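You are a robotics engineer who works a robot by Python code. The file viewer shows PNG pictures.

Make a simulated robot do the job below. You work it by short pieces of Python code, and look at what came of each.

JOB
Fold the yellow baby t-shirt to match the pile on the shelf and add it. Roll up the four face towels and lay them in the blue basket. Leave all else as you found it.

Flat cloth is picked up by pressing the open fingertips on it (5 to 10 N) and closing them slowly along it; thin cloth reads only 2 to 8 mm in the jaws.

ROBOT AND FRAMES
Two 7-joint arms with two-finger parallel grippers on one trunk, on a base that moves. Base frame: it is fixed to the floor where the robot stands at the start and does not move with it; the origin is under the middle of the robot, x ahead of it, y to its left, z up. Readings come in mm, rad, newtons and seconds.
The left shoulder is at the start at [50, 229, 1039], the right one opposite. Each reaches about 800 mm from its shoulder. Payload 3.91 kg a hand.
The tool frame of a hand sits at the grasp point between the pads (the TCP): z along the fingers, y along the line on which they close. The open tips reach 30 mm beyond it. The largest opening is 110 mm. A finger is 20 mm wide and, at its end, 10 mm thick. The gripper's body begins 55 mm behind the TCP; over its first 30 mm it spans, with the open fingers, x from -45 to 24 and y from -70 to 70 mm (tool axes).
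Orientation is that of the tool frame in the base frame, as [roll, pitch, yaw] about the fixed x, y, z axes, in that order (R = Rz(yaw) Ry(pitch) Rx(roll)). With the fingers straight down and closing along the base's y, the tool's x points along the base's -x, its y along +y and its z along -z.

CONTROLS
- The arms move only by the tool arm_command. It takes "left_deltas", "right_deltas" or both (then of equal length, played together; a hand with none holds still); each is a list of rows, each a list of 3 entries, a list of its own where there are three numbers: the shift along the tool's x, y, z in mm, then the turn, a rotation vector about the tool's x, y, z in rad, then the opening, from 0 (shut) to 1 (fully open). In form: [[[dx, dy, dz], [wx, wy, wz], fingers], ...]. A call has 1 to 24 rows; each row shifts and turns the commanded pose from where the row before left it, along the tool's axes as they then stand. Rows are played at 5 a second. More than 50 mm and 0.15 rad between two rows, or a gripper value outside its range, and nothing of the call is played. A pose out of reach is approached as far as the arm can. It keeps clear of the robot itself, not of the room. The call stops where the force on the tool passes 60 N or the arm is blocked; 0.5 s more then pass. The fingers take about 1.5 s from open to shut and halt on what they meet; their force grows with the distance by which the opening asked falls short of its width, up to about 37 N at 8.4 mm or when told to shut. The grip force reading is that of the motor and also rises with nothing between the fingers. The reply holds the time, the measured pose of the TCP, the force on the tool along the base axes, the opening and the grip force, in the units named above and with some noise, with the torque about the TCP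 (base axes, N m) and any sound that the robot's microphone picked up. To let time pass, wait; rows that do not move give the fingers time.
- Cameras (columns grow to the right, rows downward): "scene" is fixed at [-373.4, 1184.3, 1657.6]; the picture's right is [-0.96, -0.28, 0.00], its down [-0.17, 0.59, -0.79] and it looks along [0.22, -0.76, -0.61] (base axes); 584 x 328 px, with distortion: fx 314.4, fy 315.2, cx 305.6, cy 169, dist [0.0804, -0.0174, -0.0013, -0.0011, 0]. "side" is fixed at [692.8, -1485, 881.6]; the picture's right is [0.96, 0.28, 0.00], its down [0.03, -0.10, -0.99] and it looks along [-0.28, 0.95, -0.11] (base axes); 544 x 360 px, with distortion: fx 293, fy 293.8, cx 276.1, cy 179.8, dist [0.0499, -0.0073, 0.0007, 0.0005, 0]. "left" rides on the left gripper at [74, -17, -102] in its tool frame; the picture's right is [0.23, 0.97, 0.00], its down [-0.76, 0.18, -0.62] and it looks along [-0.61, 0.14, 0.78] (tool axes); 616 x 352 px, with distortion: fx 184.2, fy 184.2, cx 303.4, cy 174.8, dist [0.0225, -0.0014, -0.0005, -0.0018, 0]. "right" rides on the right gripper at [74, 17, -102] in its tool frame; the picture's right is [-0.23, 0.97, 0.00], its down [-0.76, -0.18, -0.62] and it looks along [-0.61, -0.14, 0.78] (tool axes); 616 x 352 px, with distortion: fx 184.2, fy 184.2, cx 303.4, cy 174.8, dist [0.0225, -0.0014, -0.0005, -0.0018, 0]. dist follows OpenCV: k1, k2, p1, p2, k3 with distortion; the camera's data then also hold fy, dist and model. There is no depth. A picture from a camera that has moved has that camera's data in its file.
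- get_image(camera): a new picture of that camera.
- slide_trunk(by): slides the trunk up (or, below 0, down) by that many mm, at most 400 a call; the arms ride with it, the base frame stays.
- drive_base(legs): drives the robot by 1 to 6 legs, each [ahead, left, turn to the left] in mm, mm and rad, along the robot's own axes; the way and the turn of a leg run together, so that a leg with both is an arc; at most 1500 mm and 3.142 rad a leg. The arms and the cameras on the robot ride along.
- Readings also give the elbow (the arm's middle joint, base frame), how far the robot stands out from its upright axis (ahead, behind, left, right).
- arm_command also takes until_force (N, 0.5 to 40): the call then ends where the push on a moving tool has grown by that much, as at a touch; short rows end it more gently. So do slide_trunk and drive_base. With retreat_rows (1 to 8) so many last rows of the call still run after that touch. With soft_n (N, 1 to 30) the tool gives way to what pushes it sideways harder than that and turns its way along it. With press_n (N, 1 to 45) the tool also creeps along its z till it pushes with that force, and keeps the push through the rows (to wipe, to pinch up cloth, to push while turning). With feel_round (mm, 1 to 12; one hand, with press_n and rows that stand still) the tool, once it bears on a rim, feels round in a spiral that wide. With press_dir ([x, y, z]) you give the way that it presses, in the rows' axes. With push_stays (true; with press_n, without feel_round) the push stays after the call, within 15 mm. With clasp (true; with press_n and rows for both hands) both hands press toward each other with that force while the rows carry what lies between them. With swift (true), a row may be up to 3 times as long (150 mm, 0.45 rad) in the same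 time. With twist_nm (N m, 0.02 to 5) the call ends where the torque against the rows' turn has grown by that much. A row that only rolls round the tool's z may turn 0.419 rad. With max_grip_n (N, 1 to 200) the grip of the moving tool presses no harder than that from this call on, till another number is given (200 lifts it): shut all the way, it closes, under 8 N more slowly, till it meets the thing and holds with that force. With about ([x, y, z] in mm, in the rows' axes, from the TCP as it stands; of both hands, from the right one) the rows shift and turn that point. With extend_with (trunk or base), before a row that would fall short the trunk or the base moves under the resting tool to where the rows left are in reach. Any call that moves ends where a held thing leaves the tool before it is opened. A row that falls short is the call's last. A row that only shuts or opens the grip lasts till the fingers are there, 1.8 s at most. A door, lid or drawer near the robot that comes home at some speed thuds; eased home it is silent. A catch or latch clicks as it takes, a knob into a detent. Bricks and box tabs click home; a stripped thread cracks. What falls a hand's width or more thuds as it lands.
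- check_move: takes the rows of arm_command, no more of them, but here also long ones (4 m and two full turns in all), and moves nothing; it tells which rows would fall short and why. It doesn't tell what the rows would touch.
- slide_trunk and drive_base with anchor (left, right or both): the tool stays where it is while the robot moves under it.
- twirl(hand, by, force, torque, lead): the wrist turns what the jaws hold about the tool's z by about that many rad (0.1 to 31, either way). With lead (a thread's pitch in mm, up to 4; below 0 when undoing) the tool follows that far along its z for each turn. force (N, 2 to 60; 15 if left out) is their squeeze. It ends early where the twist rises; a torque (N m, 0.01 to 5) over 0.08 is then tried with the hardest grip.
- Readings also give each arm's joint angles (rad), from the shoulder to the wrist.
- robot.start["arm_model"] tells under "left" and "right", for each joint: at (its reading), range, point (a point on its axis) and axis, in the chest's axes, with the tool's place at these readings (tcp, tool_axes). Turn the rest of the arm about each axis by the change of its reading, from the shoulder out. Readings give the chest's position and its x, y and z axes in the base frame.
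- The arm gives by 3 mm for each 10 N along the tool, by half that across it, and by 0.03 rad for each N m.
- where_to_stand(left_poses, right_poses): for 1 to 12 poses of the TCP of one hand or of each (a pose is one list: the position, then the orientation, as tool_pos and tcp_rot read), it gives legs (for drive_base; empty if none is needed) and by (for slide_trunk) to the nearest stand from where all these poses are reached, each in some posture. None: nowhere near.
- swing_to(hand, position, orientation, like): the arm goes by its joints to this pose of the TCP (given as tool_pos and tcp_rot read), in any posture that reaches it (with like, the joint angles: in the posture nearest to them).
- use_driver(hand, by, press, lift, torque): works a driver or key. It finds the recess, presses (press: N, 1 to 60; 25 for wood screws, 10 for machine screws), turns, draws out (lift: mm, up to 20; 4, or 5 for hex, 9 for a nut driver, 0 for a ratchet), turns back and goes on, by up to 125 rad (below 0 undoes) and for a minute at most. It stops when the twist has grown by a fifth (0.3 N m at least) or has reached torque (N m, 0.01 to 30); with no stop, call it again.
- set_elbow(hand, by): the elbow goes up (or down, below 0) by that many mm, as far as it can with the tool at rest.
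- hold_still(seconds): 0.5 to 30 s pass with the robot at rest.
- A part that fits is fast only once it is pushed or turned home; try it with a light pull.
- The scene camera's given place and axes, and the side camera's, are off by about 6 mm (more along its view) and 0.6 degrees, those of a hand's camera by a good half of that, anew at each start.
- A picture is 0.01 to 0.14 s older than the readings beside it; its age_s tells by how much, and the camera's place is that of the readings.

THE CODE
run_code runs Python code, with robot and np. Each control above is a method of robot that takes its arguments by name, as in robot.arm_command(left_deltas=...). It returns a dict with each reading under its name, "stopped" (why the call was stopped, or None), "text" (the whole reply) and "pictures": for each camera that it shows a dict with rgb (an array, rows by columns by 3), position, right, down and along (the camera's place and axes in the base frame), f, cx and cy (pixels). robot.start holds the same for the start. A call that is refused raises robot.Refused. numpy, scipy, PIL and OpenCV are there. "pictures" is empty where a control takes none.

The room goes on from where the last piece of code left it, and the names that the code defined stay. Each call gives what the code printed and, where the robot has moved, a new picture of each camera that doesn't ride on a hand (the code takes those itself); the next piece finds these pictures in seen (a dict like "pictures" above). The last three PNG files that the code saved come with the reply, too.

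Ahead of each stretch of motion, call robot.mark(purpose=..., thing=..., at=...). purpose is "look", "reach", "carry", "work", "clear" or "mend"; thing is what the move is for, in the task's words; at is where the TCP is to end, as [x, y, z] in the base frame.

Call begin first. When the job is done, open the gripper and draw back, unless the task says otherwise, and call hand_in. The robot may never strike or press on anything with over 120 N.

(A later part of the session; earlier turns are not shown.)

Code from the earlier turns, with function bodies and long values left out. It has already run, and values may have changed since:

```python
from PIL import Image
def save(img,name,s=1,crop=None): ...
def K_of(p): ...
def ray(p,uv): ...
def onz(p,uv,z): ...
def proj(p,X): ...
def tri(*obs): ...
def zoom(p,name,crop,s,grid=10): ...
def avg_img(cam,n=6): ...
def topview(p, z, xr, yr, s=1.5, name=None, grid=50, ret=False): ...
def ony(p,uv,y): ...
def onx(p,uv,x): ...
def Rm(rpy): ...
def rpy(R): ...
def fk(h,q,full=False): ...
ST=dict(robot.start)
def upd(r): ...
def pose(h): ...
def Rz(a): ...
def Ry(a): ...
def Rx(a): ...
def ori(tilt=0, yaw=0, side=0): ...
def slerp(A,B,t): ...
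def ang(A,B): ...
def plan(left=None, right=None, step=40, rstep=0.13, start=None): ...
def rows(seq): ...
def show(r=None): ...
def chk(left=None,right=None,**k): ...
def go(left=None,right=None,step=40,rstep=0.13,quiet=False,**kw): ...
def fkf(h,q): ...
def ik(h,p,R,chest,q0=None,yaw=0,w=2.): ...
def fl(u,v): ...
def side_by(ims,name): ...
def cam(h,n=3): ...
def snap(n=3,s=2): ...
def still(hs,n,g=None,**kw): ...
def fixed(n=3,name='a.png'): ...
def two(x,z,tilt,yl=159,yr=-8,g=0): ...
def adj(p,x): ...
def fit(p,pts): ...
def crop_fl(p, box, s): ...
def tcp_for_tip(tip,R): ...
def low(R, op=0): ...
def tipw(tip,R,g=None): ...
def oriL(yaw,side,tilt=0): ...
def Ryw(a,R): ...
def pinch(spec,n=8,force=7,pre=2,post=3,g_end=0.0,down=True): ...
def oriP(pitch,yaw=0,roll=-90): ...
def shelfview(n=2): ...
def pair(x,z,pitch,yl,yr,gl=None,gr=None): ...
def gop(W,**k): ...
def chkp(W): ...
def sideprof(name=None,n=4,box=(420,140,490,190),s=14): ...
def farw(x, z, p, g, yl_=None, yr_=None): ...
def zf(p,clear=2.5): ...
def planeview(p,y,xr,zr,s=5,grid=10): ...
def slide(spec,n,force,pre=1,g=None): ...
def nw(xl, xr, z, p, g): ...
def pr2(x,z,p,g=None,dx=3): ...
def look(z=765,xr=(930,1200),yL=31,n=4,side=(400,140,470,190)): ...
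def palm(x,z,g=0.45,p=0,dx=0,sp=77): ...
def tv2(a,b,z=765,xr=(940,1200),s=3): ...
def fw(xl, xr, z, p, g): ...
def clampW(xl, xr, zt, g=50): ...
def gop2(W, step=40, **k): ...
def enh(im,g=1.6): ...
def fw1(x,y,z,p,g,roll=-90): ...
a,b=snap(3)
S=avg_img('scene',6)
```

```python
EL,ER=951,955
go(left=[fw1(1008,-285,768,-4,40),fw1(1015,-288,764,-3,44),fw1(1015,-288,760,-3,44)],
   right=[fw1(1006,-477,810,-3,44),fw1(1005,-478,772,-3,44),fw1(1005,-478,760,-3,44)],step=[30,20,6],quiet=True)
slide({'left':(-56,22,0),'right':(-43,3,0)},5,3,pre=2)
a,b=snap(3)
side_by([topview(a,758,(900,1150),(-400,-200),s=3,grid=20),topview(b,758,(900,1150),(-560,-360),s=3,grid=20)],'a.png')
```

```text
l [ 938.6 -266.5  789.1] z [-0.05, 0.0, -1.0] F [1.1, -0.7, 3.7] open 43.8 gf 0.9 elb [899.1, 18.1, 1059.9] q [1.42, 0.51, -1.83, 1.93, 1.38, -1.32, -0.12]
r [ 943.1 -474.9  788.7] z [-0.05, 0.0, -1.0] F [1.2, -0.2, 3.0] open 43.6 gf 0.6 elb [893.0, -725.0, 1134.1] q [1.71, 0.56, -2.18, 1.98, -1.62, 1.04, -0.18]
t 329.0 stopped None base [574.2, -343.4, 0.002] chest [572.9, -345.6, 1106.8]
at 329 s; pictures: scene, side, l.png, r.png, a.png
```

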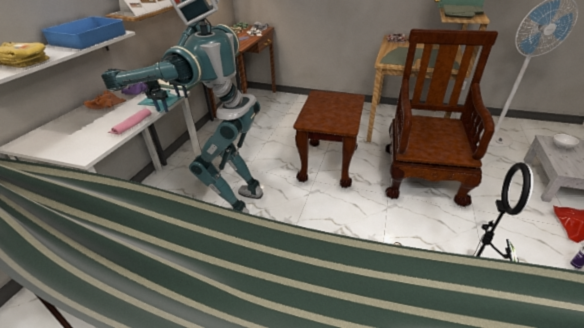

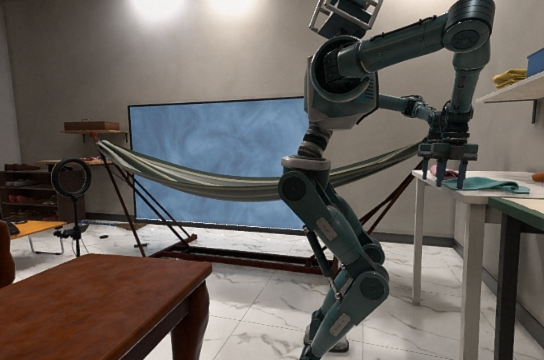

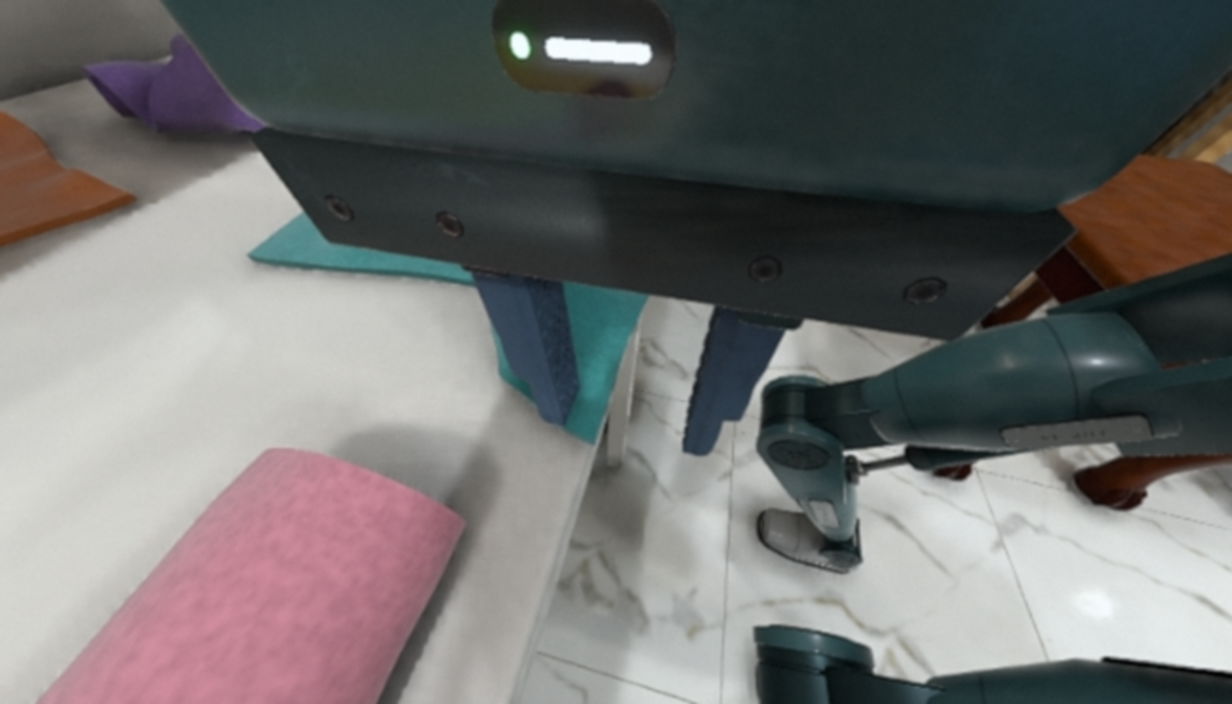

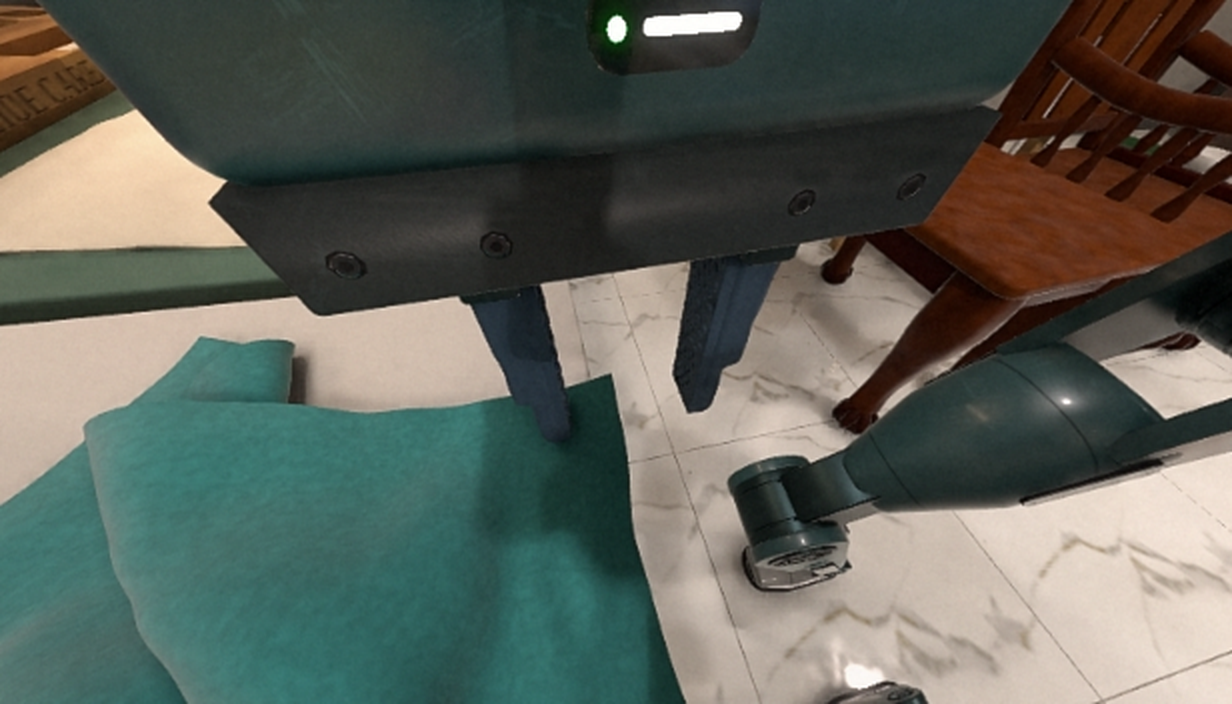

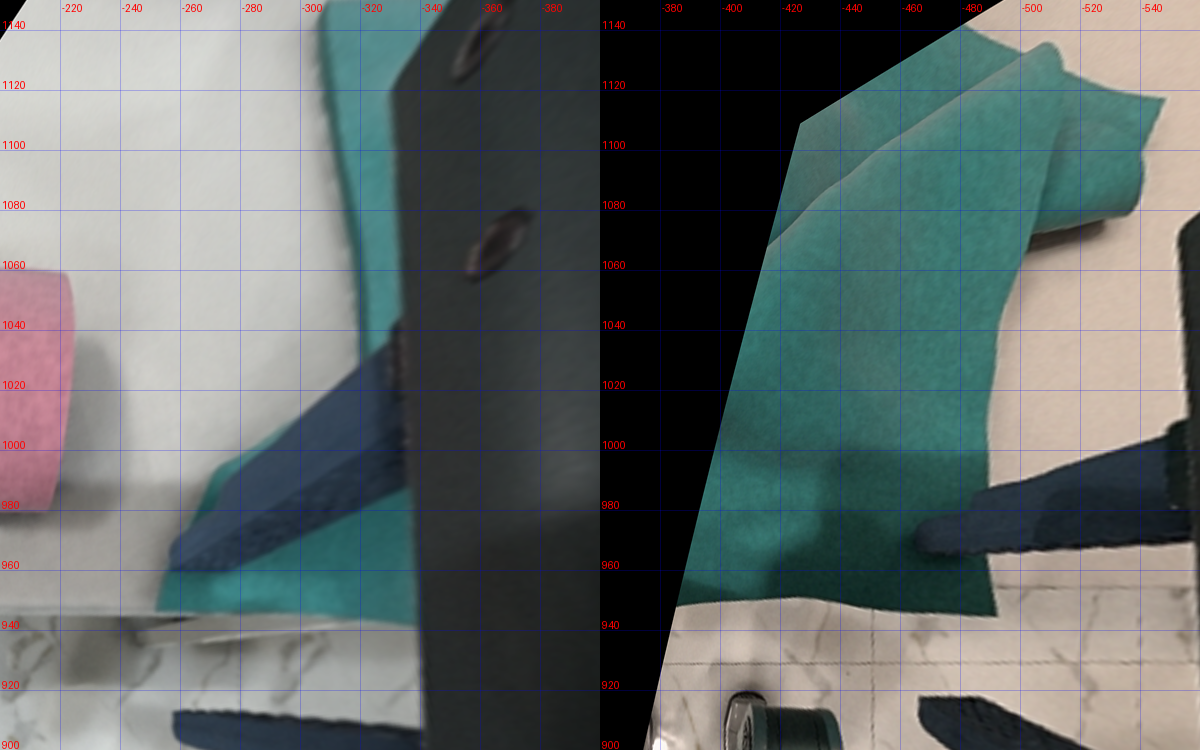

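```python
EL,ER=947.5,954.5
yl,yr=-267,-475
robot.mark(purpose='work',thing='teal face towel: lift open and lay flat',at=[1170,-267,1030])
W=[fw(EL+3.5,ER+5,759,10,44),fw(EL+3,ER+4.5,759.3,50,40),fw(EL+3,ER+4.5,761,50,24),fw(EL+3.5,ER+5,767,50,12),fw(EL+4,ER+5.5,769,50,0)]
gop(W,step=[6,20,4,4,4],rstep=0.145,quiet=True)
r=still(['left','right'],1);show()
a0,b0=cam('left',1),cam('right',1)
side_by([crop_fl(a0,(440,280,800,600),4),crop_fl(b0,(440,280,800,600),4)],'b.png')
ok=min(ST['left_opening'] if 'left_opening' in ST else 9,9)
print({k:v for k,v in ST.items() if 'open' in k})
```

```text
l [ 913.8 -266.7  761.8] z [0.77, -0.0, -0.64] F [-0.1, 0.1, 0.7] open 0.0 gf 23.9 elb [898.9, -20.9, 998.9] q [1.24, 0.36, -2.22, 2.22, 0.08, -1.72, 0.62]
r [ 927.3 -473.3  774.4] z [0.71, -0.0, -0.7] F [4.1, -0.2, 20.4] open 4.8 gf 37.1 elb [924.0, -650.1, 1111.9] q [1.64, 0.28, -2.56, 2.32, -2.87, 1.47, 0.95]
t 332.1 stopped None base [574.3, -343.4, 0.002] chest [572.6, -345.3, 1107.3]
{'left_opening': 0.0, 'right_opening': 4.8}
at 332 s; pictures: scene, side, b.png
```

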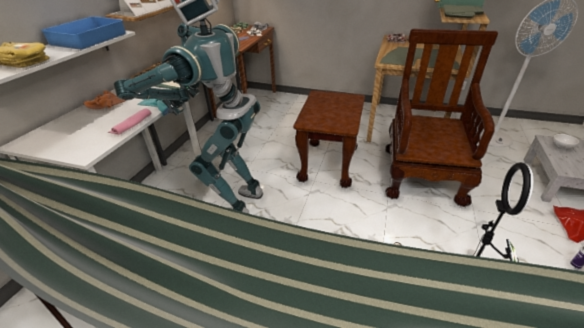

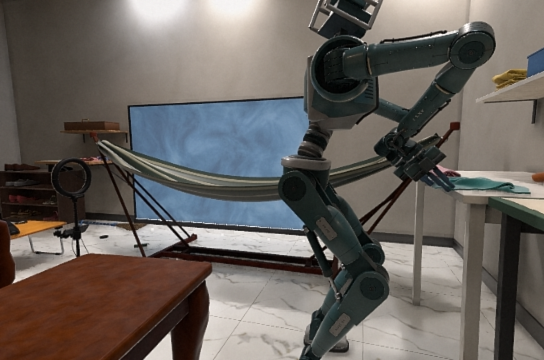

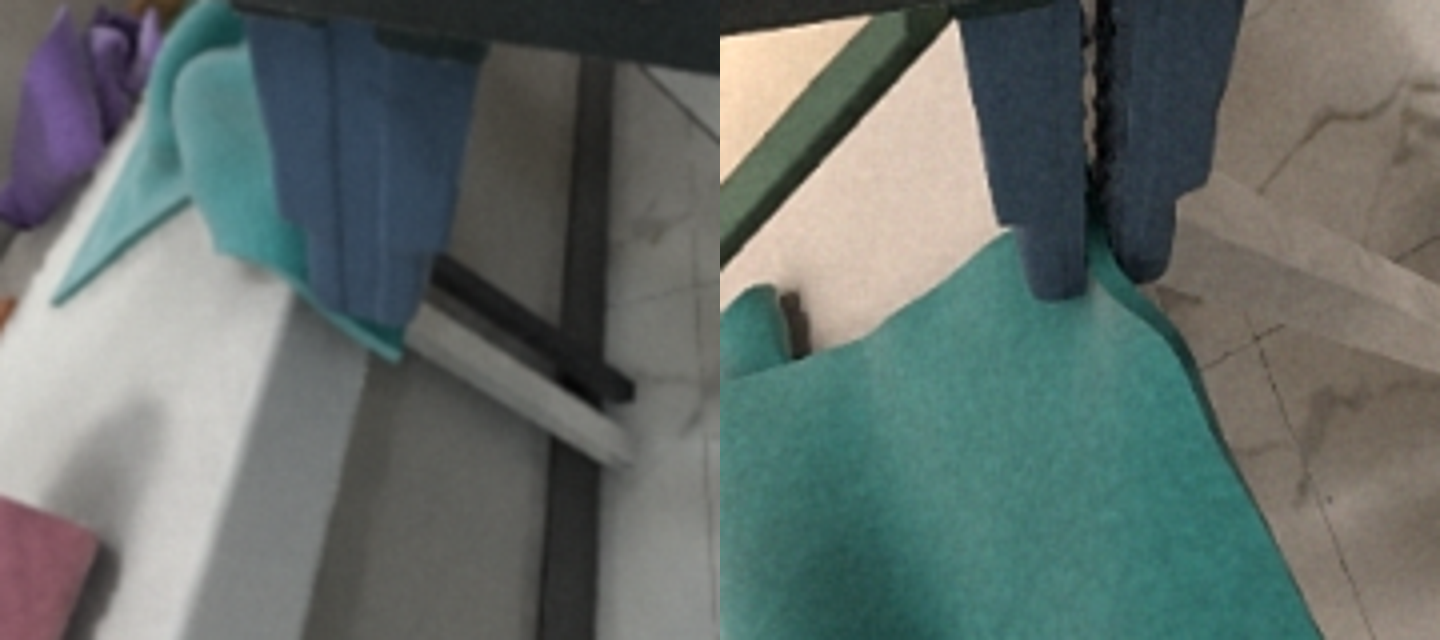

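```python
LOG=[]
_known=('t:','left_','right_','left joints','right joints','trunk travel','robot x','stands out','chest ','stops so far')
def upd(r):
    for k,v in r.items():
        if k!='pictures': ST[k]=v
    ex=[l for l in r.get('text','').split('\n') if l.strip() and not l.startswith(_known)]
    if ex: print('NOTE:',' | '.join(ex)[:600])
    LOG.append(r.get('text',''))
    return r
robot.mark(purpose='mend',thing='teal face towel: missed left corner',at=[920,-267,785])
L=lambda *k: fw(*k)[0]; Rr=lambda *k: fw(*k)[1]
go(left=[L(930,930,760,50,10),L(945,945,785,50,40)],right=[Rr(957,957,770,48,0),Rr(957,957,772,48,0)],step=10)
a,b=snap(3)
side_by([crop_fl(a,(440,280,800,600),4),crop_fl(b,(440,280,800,600),4)],'b.png')
side_by([sideprof(box=(405,145,475,195),s=14)],'a.png')
```

```text
left rows 4 err [ 0.7 -0.5  1. ] ang 0.005
right rows 4 err [-2.9 -0.3 -8. ] ang 0.038
l [ 909.9 -267.5  790. ] z [0.76, 0.0, -0.64] F [0.1, 0.2, 0.9] open 39.6 gf 0.1 elb [902.0, -19.1, 1009.9] q [1.27, 0.37, -2.17, 2.31, 0.14, -1.78, 0.59]
r [ 929.8 -475.3  781.8] z [0.72, -0.0, -0.7] F [0.2, 0.2, -0.3] open 2.6 gf 36.7 elb [923.9, -649.2, 1122.0] q [1.67, 0.28, -2.56, 2.34, -2.86, 1.47, 0.96]
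t 333.8 stopped None base [574.2, -343.4, 0.002] chest [573.0, -345.4, 1107.0]
at 334 s; pictures: scene, side, r.png, b.png, a.png
```

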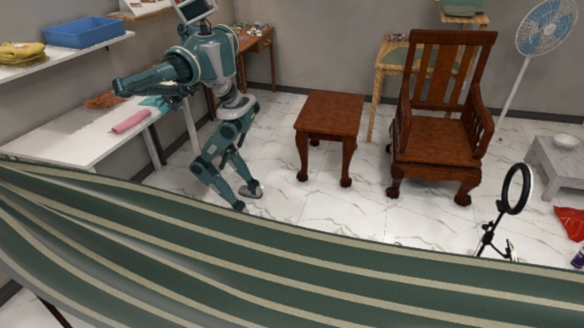

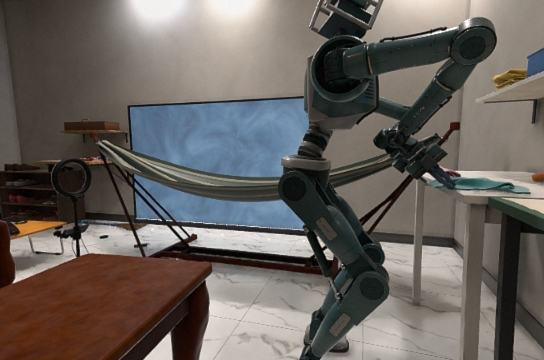

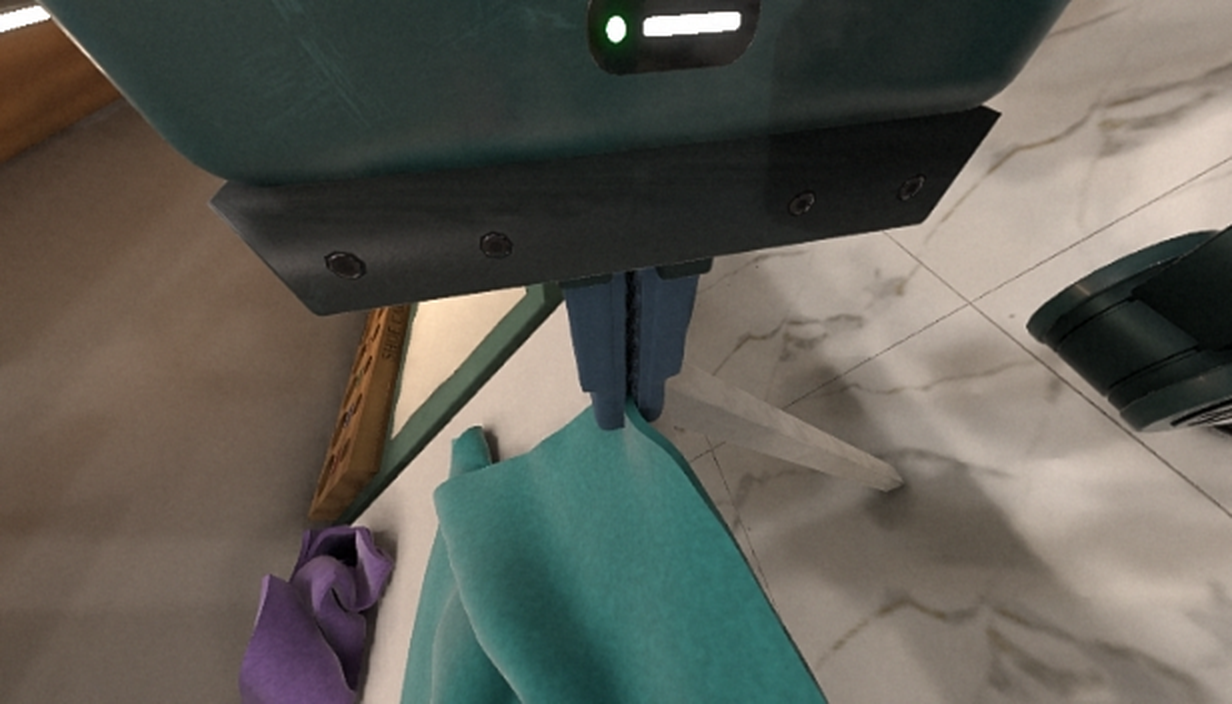

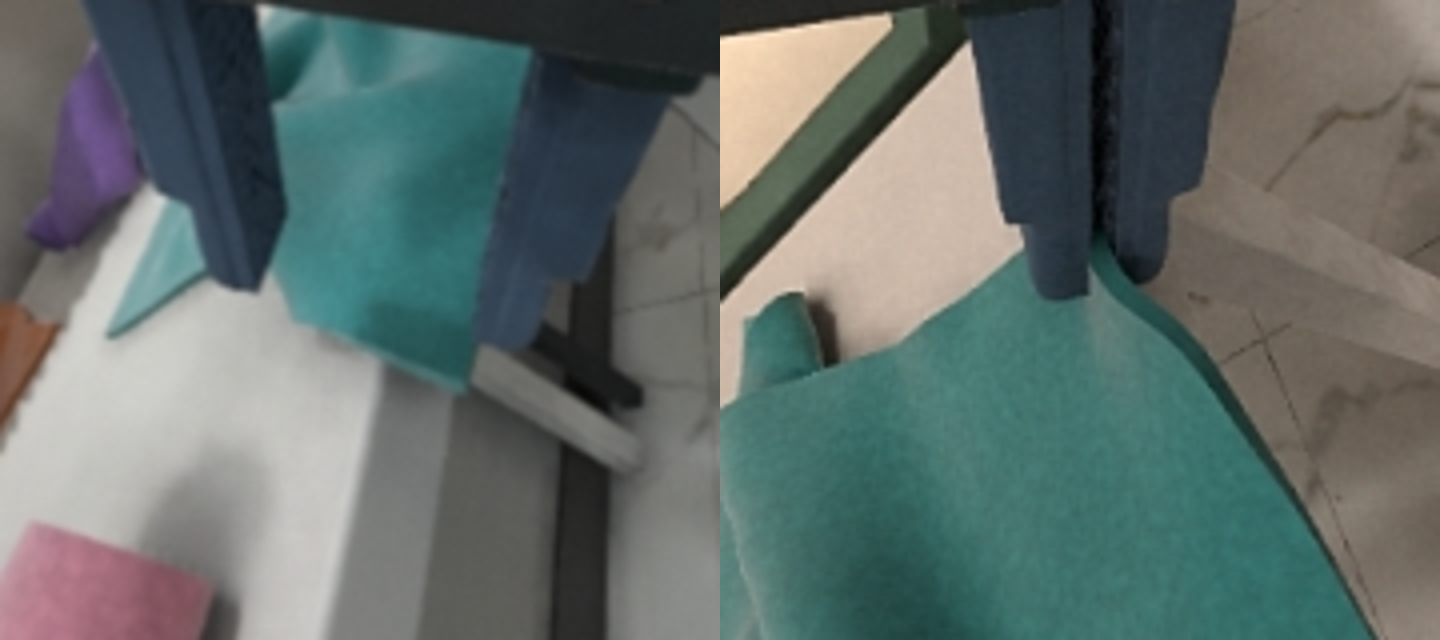

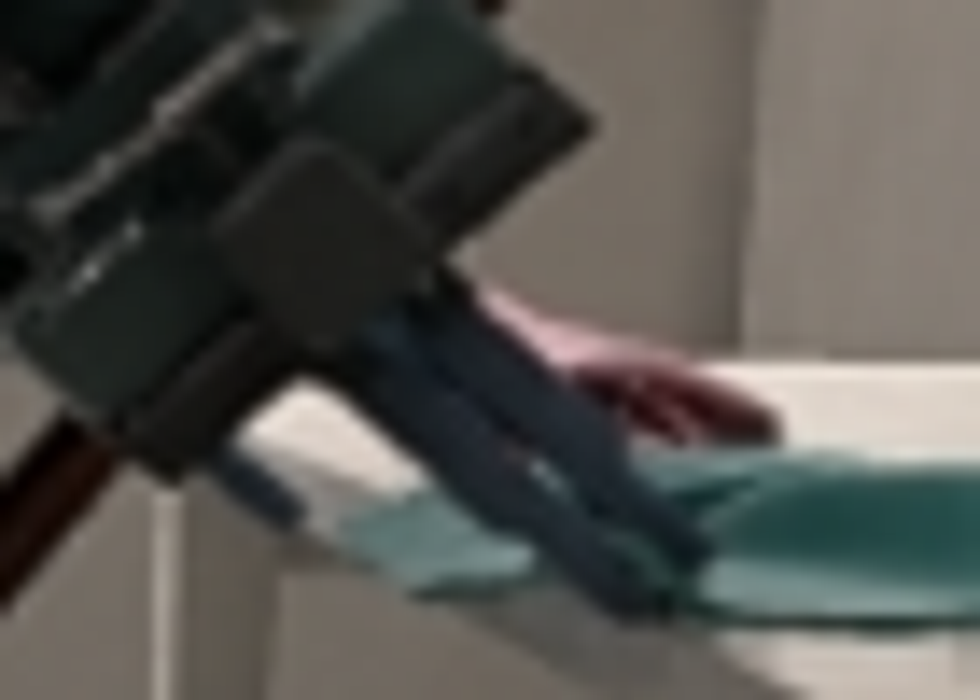

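```python
for uv in ((674,475),(631,459),(587,440),(705,305)):
    print(uv,[ony(a,fl(*uv),y).round(0).tolist() for y in (-248,-255,-262)])
planeview(a,-253,(890,1010),(715,800),s=8).save('a.png')
print(onz(a,fl(631,462),755),onz(a,fl(607,600),755))
```

```text
(674, 475) [[918.0, -248.0, 754.0], [931.0, -255.0, 742.0], [944.0, -262.0, 730.0]]
(631, 459) [[924.0, -248.0, 770.0], [938.0, -255.0, 760.0], [952.0, -262.0, 750.0]]
(587, 440) [[928.0, -248.0, 787.0], [942.0, -255.0, 779.0], [957.0, -262.0, 772.0]]
(705, 305) [[856.0, -248.0, 810.0], [861.0, -255.0, 806.0], [865.0, -262.0, 801.0]]
[ 944.4 -257.1  755. ] [ 940.6 -208.   755. ]
at 334 s; pictures: a.png
```

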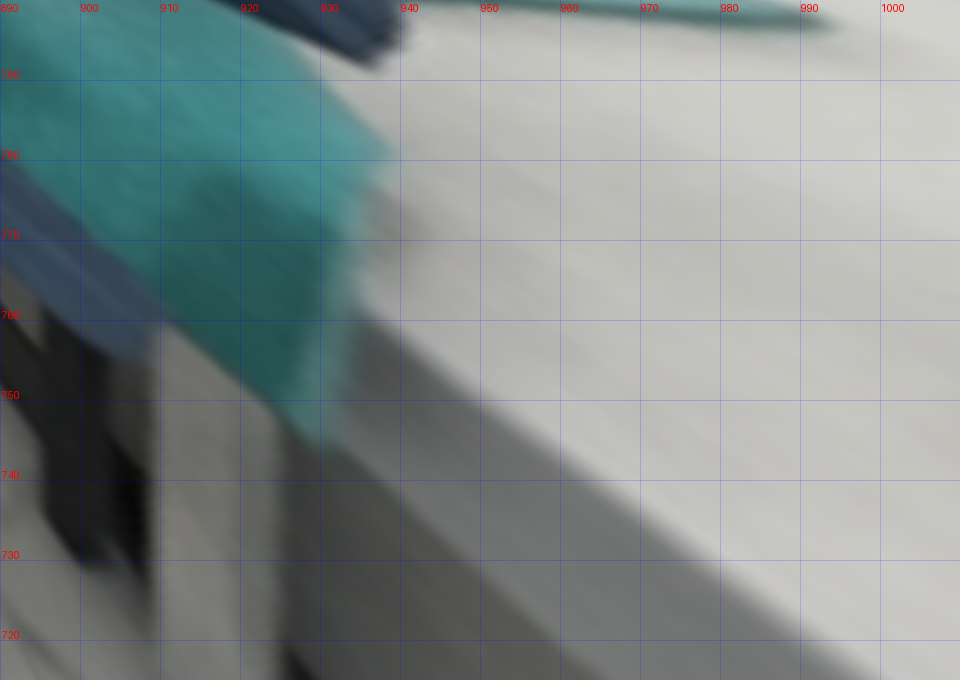

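```python
yl=-269
NL=lambda x,z,g,p=50: nw(x,x,z,p,g)[0]
go(left=[NL(910,730,50),NL(938,729,50),NL(940,750,28),NL(941,760,12)],step=[14,10,7,5])
r=still(['left'],2,0.0);show()
a,b=snap(2)
side_by([crop_fl(a,(440,280,800,600),4),crop_fl(b,(440,280,800,600),4)],'b.png')
```

```text
left rows 9 err [-0.7  0.2 -0.5] ang 0.002
l [ 921.2 -268.8  783.4] z [0.77, -0.0, -0.64] F [0.2, 0.5, 1.1] open 12.1 gf 0.0 elb [902.1, -16.9, 1012.0] q [1.28, 0.38, -2.17, 2.27, 0.14, -1.73, 0.58]
r [ 929.8 -475.3  781.8] z [0.72, -0.0, -0.7] F [0.4, 0.5, -0.2] open 2.6 gf 36.7 elb [924.1, -650.1, 1121.1] q [1.68, 0.28, -2.56, 2.34, -2.86, 1.47, 0.96]
t 335.9 stopped None base [574.2, -343.4, 0.002] chest [572.9, -345.5, 1106.3]
l [ 921.3 -268.8  783.4] z [0.77, -0.0, -0.64] F [0.3, 0.3, 0.9] open 2.9 gf 36.7 elb [902.1, -16.9, 1012.0] q [1.28, 0.38, -2.17, 2.27, 0.14, -1.73, 0.58]
r [ 929.8 -475.3  781.7] z [0.72, -0.0, -0.7] F [0.5, 0.5, 0.0] open 2.6 gf 36.7 elb [924.1, -650.1, 1121.1] q [1.68, 0.28, -2.56, 2.34, -2.86, 1.47, 0.96]
t 336.9 stopped None base [574.2, -343.4, 0.002] chest [572.9, -345.5, 1106.3]
at 337 s; pictures: scene, side, l.png, r.png, b.png
```

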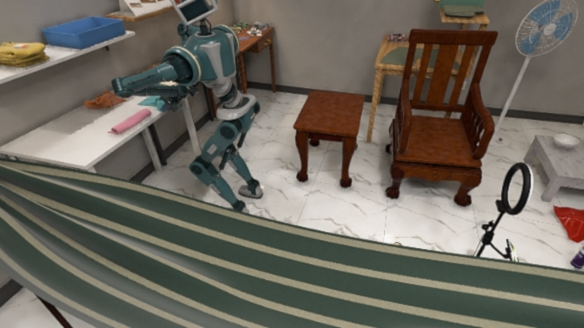

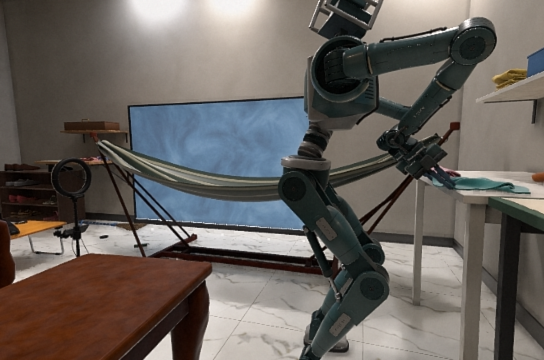

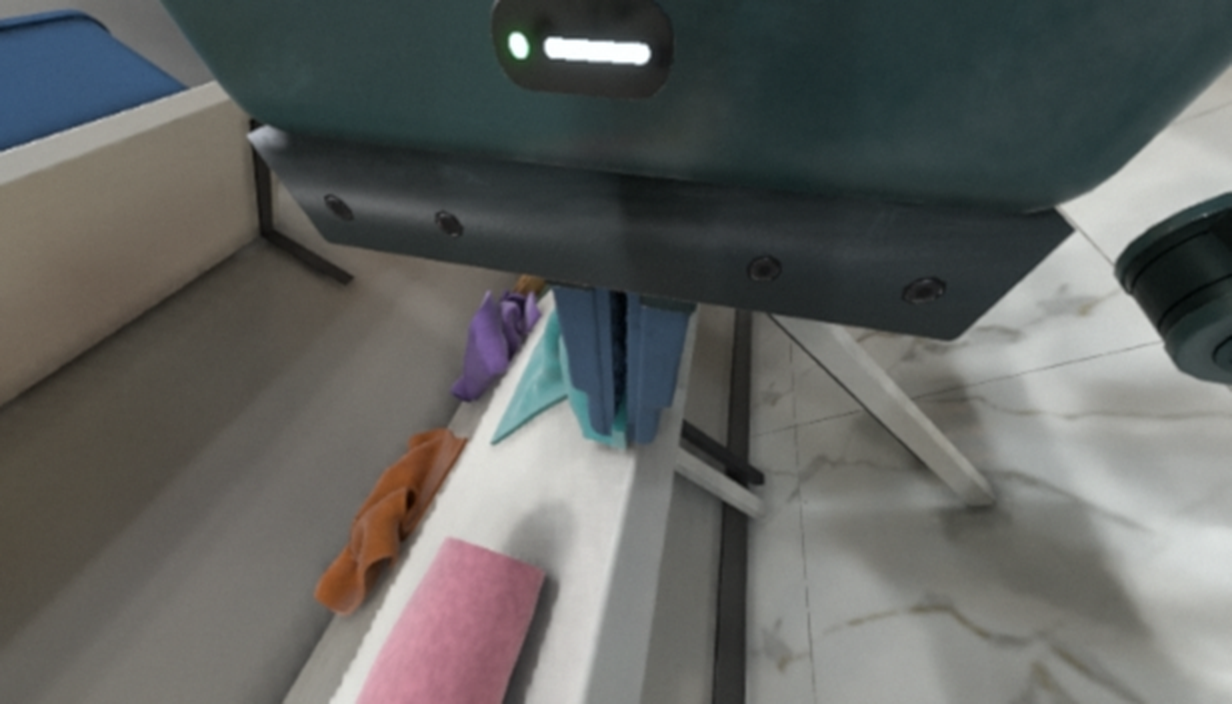

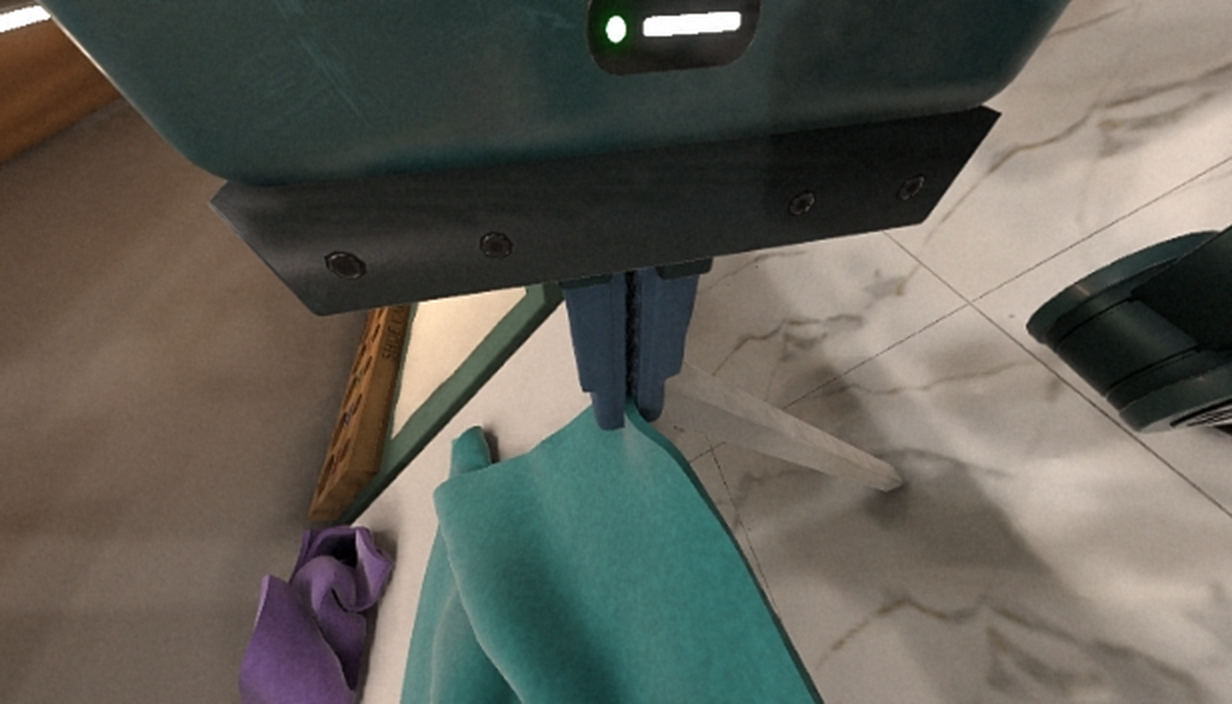

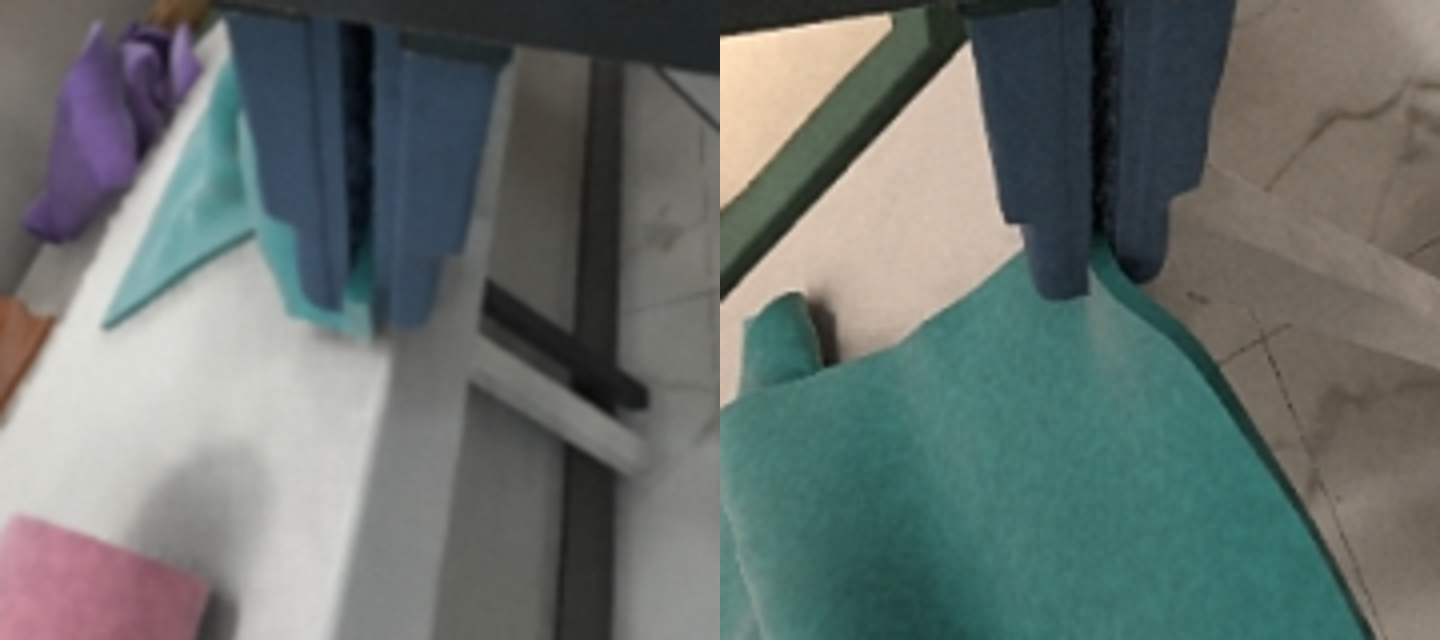

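```python
robot.mark(purpose='work',thing='teal face towel: lift open and lay flat',at=[1150,-262,1045])
yl,yr=-262,-473
W=[pr2(975,820,42,dx=4),pr2(1050,950,42,dx=3),pr2(1130,1030,48,dx=3),pr2(1172,1028,52,dx=3)]
chkp(W)
gop(W,step=[25,36,30,20])
S,D=fixed(2)
a,b=snap(1)
side_by([enh(Image.fromarray(S['rgb']).crop((90,20,220,130)).resize((910,770),Image.BICUBIC)),enh(Image.fromarray(D['rgb']).crop((430,80,544,200)).resize((730,770),Image.BICUBIC))],'a.png')
```

```text
every row is in reach
left rows 15 err [ 1.4 -0.4 -0.5] ang 0.008
right rows 15 err [-1.5 -1.8  0.7] ang 0.007
l [1149.8 -262.4 1046. ] z [0.78, 0.0, -0.62] F [-0.1, 0.0, 0.6] open 2.6 gf 36.9 elb [895.1, 19.1, 1174.0] q [1.82, 0.52, -1.69, 1.81, 0.9, -1.31, -0.15]
r [1149.9 -474.8 1047.2] z [0.79, 0.0, -0.61] F [0.3, 0.4, -0.5] open 2.6 gf 37.2 elb [858.0, -729.9, 1238.0] q [2.11, 0.58, -2.06, 1.87, -2.14, 1.05, -0.04]
t 340.4 stopped None base [574.2, -343.4, 0.002] chest [573.1, -345.5, 1106.7]
at 344 s; pictures: scene, side, l.png, r.png, a.png
```

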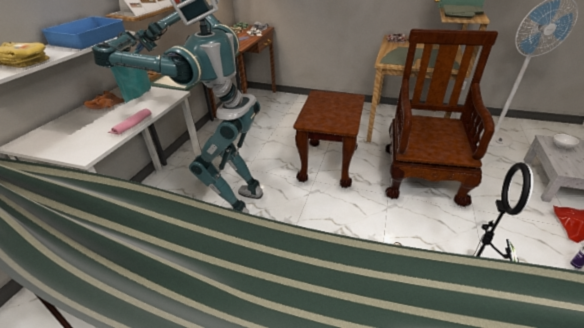

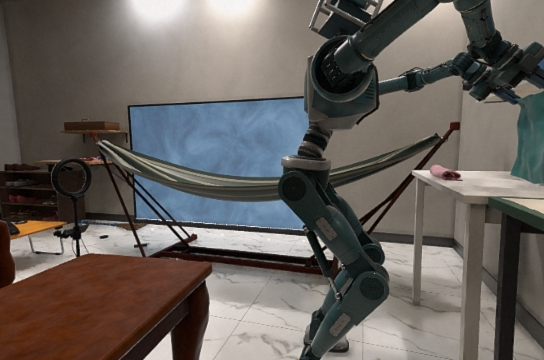

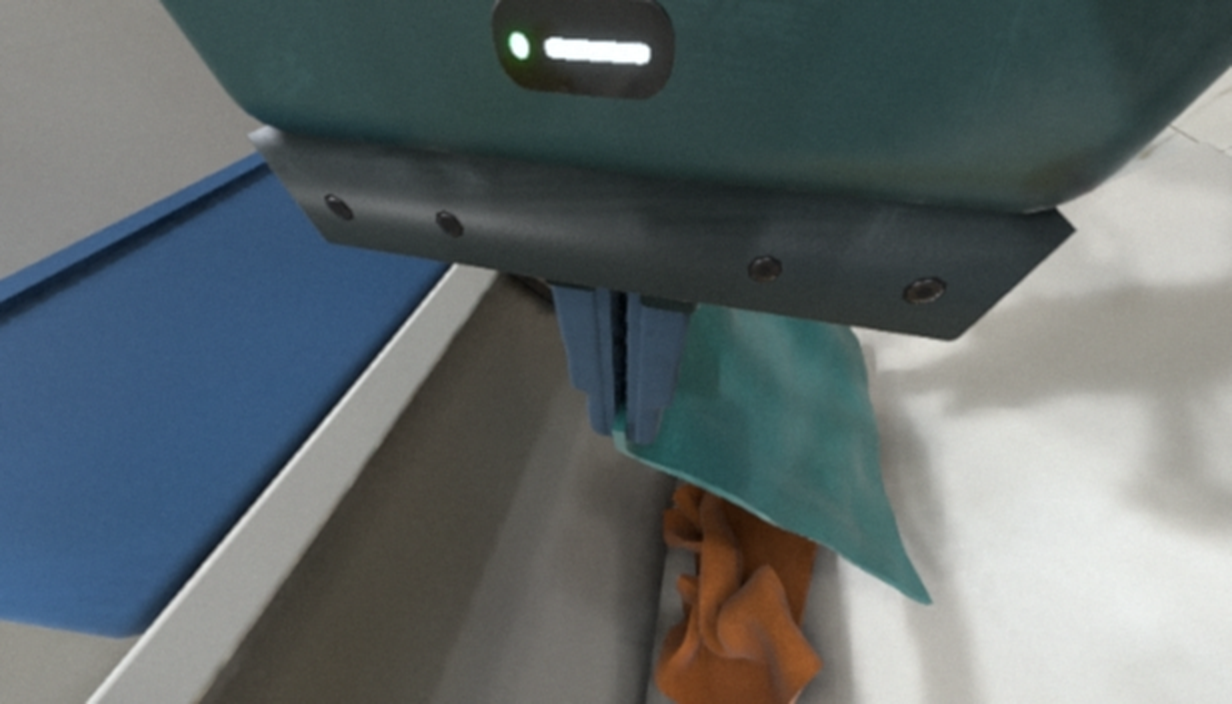

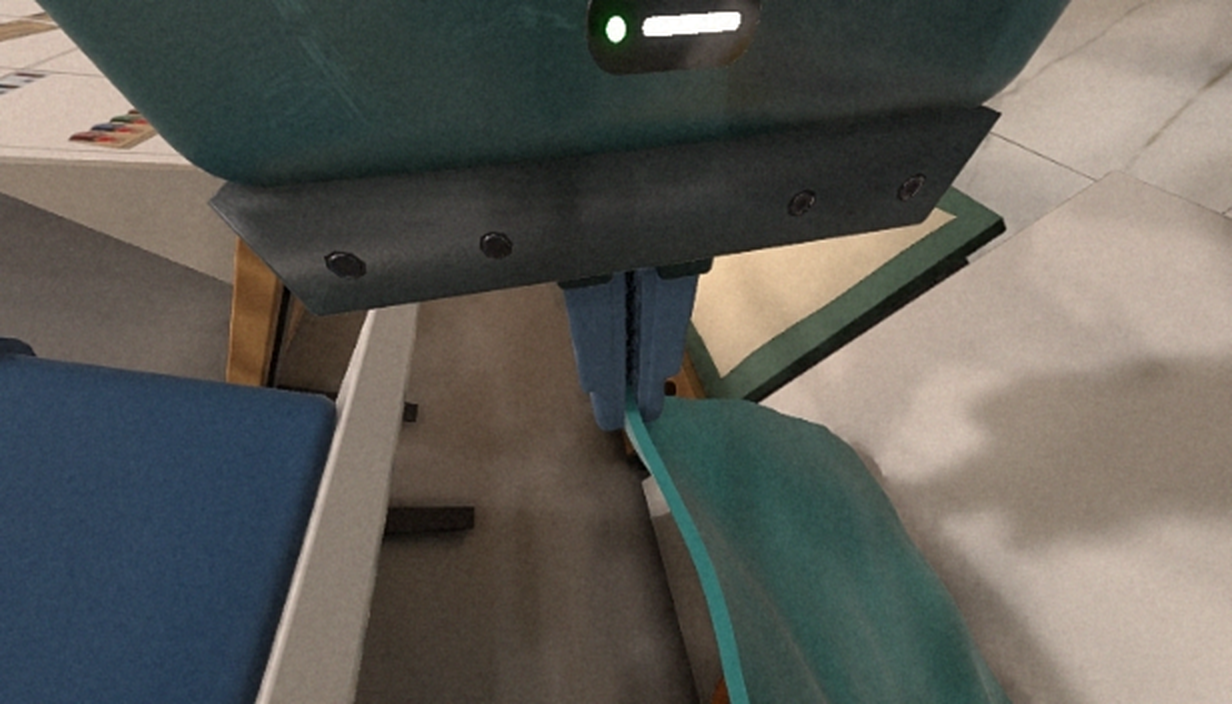

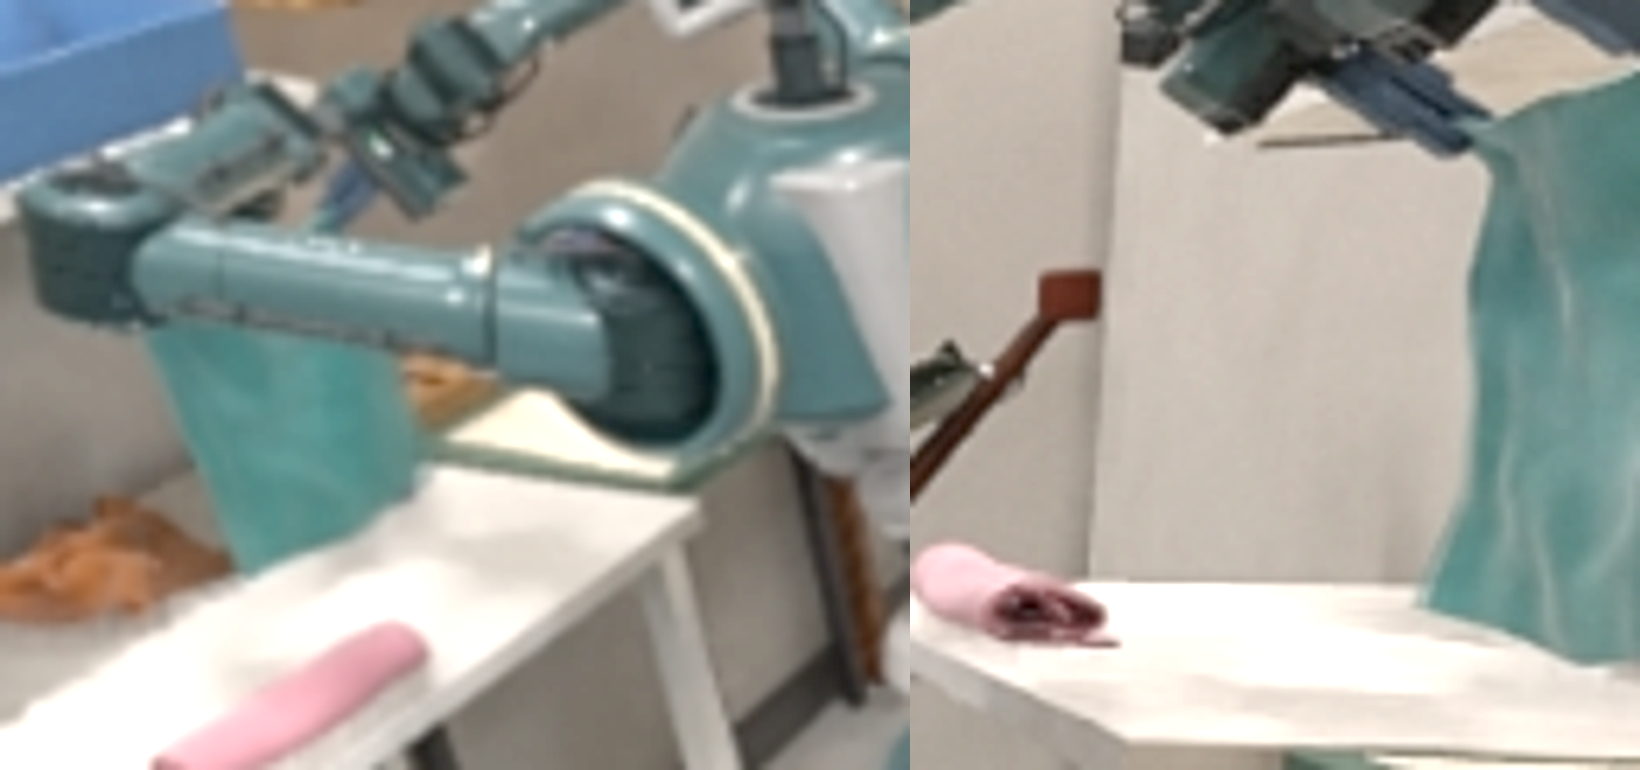

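```python
robot.mark(purpose='work',thing='teal face towel: lay flat and fold the first edge',at=[1020,-262,797])
W=[pr2(1196,1024,54,dx=4),pr2(1184,1002,54,dx=4),pr2(1140,962,50,dx=4),pr2(1075,900,45,dx=5),pr2(1003,850,35,dx=6),pr2(940,805,22,dx=7),pr2(947,800,0,dx=7),pr2(976,790,-24,dx=7),pr2(1001,773,-38,dx=7)]
chkp(W)
gop(W,step=[14,10,20,28,28,24,20,14,12],rstep=0.145)
a0,b0=snap(2)
side_by([topview(a0,760,(920,1220),(-400,-200),s=2.5,grid=20),topview(b0,760,(920,1220),(-560,-360),s=2.5,grid=20)],'a.png')
```

```text
every row is in reach
left rows 29 err [ 0.6 -1.5 -0.6] ang 0.012
right rows 29 err [ 0.9  0.4 -0.5] ang 0.004
l [1020.1 -263.5  796. ] z [-0.61, -0.0, -0.79] F [-0.4, -0.3, 1.3] open 2.6 gf 37.1 elb [921.1, -70.0, 1029.9] q [1.33, 0.22, -1.7, 0.99, 1.93, -1.76, -0.79]
r [1027.4 -472.6  796.1] z [-0.62, -0.0, -0.79] F [-0.3, -0.3, 0.2] open 2.6 gf 37.0 elb [925.2, -637.0, 1069.2] q [1.48, 0.26, -2.01, 0.99, -0.97, 1.66, -0.93]
t 350.9 stopped None base [574.2, -343.4, 0.002] chest [573.1, -345.7, 1105.8]
at 351 s; pictures: scene, side, l.png, r.png, a.png
```

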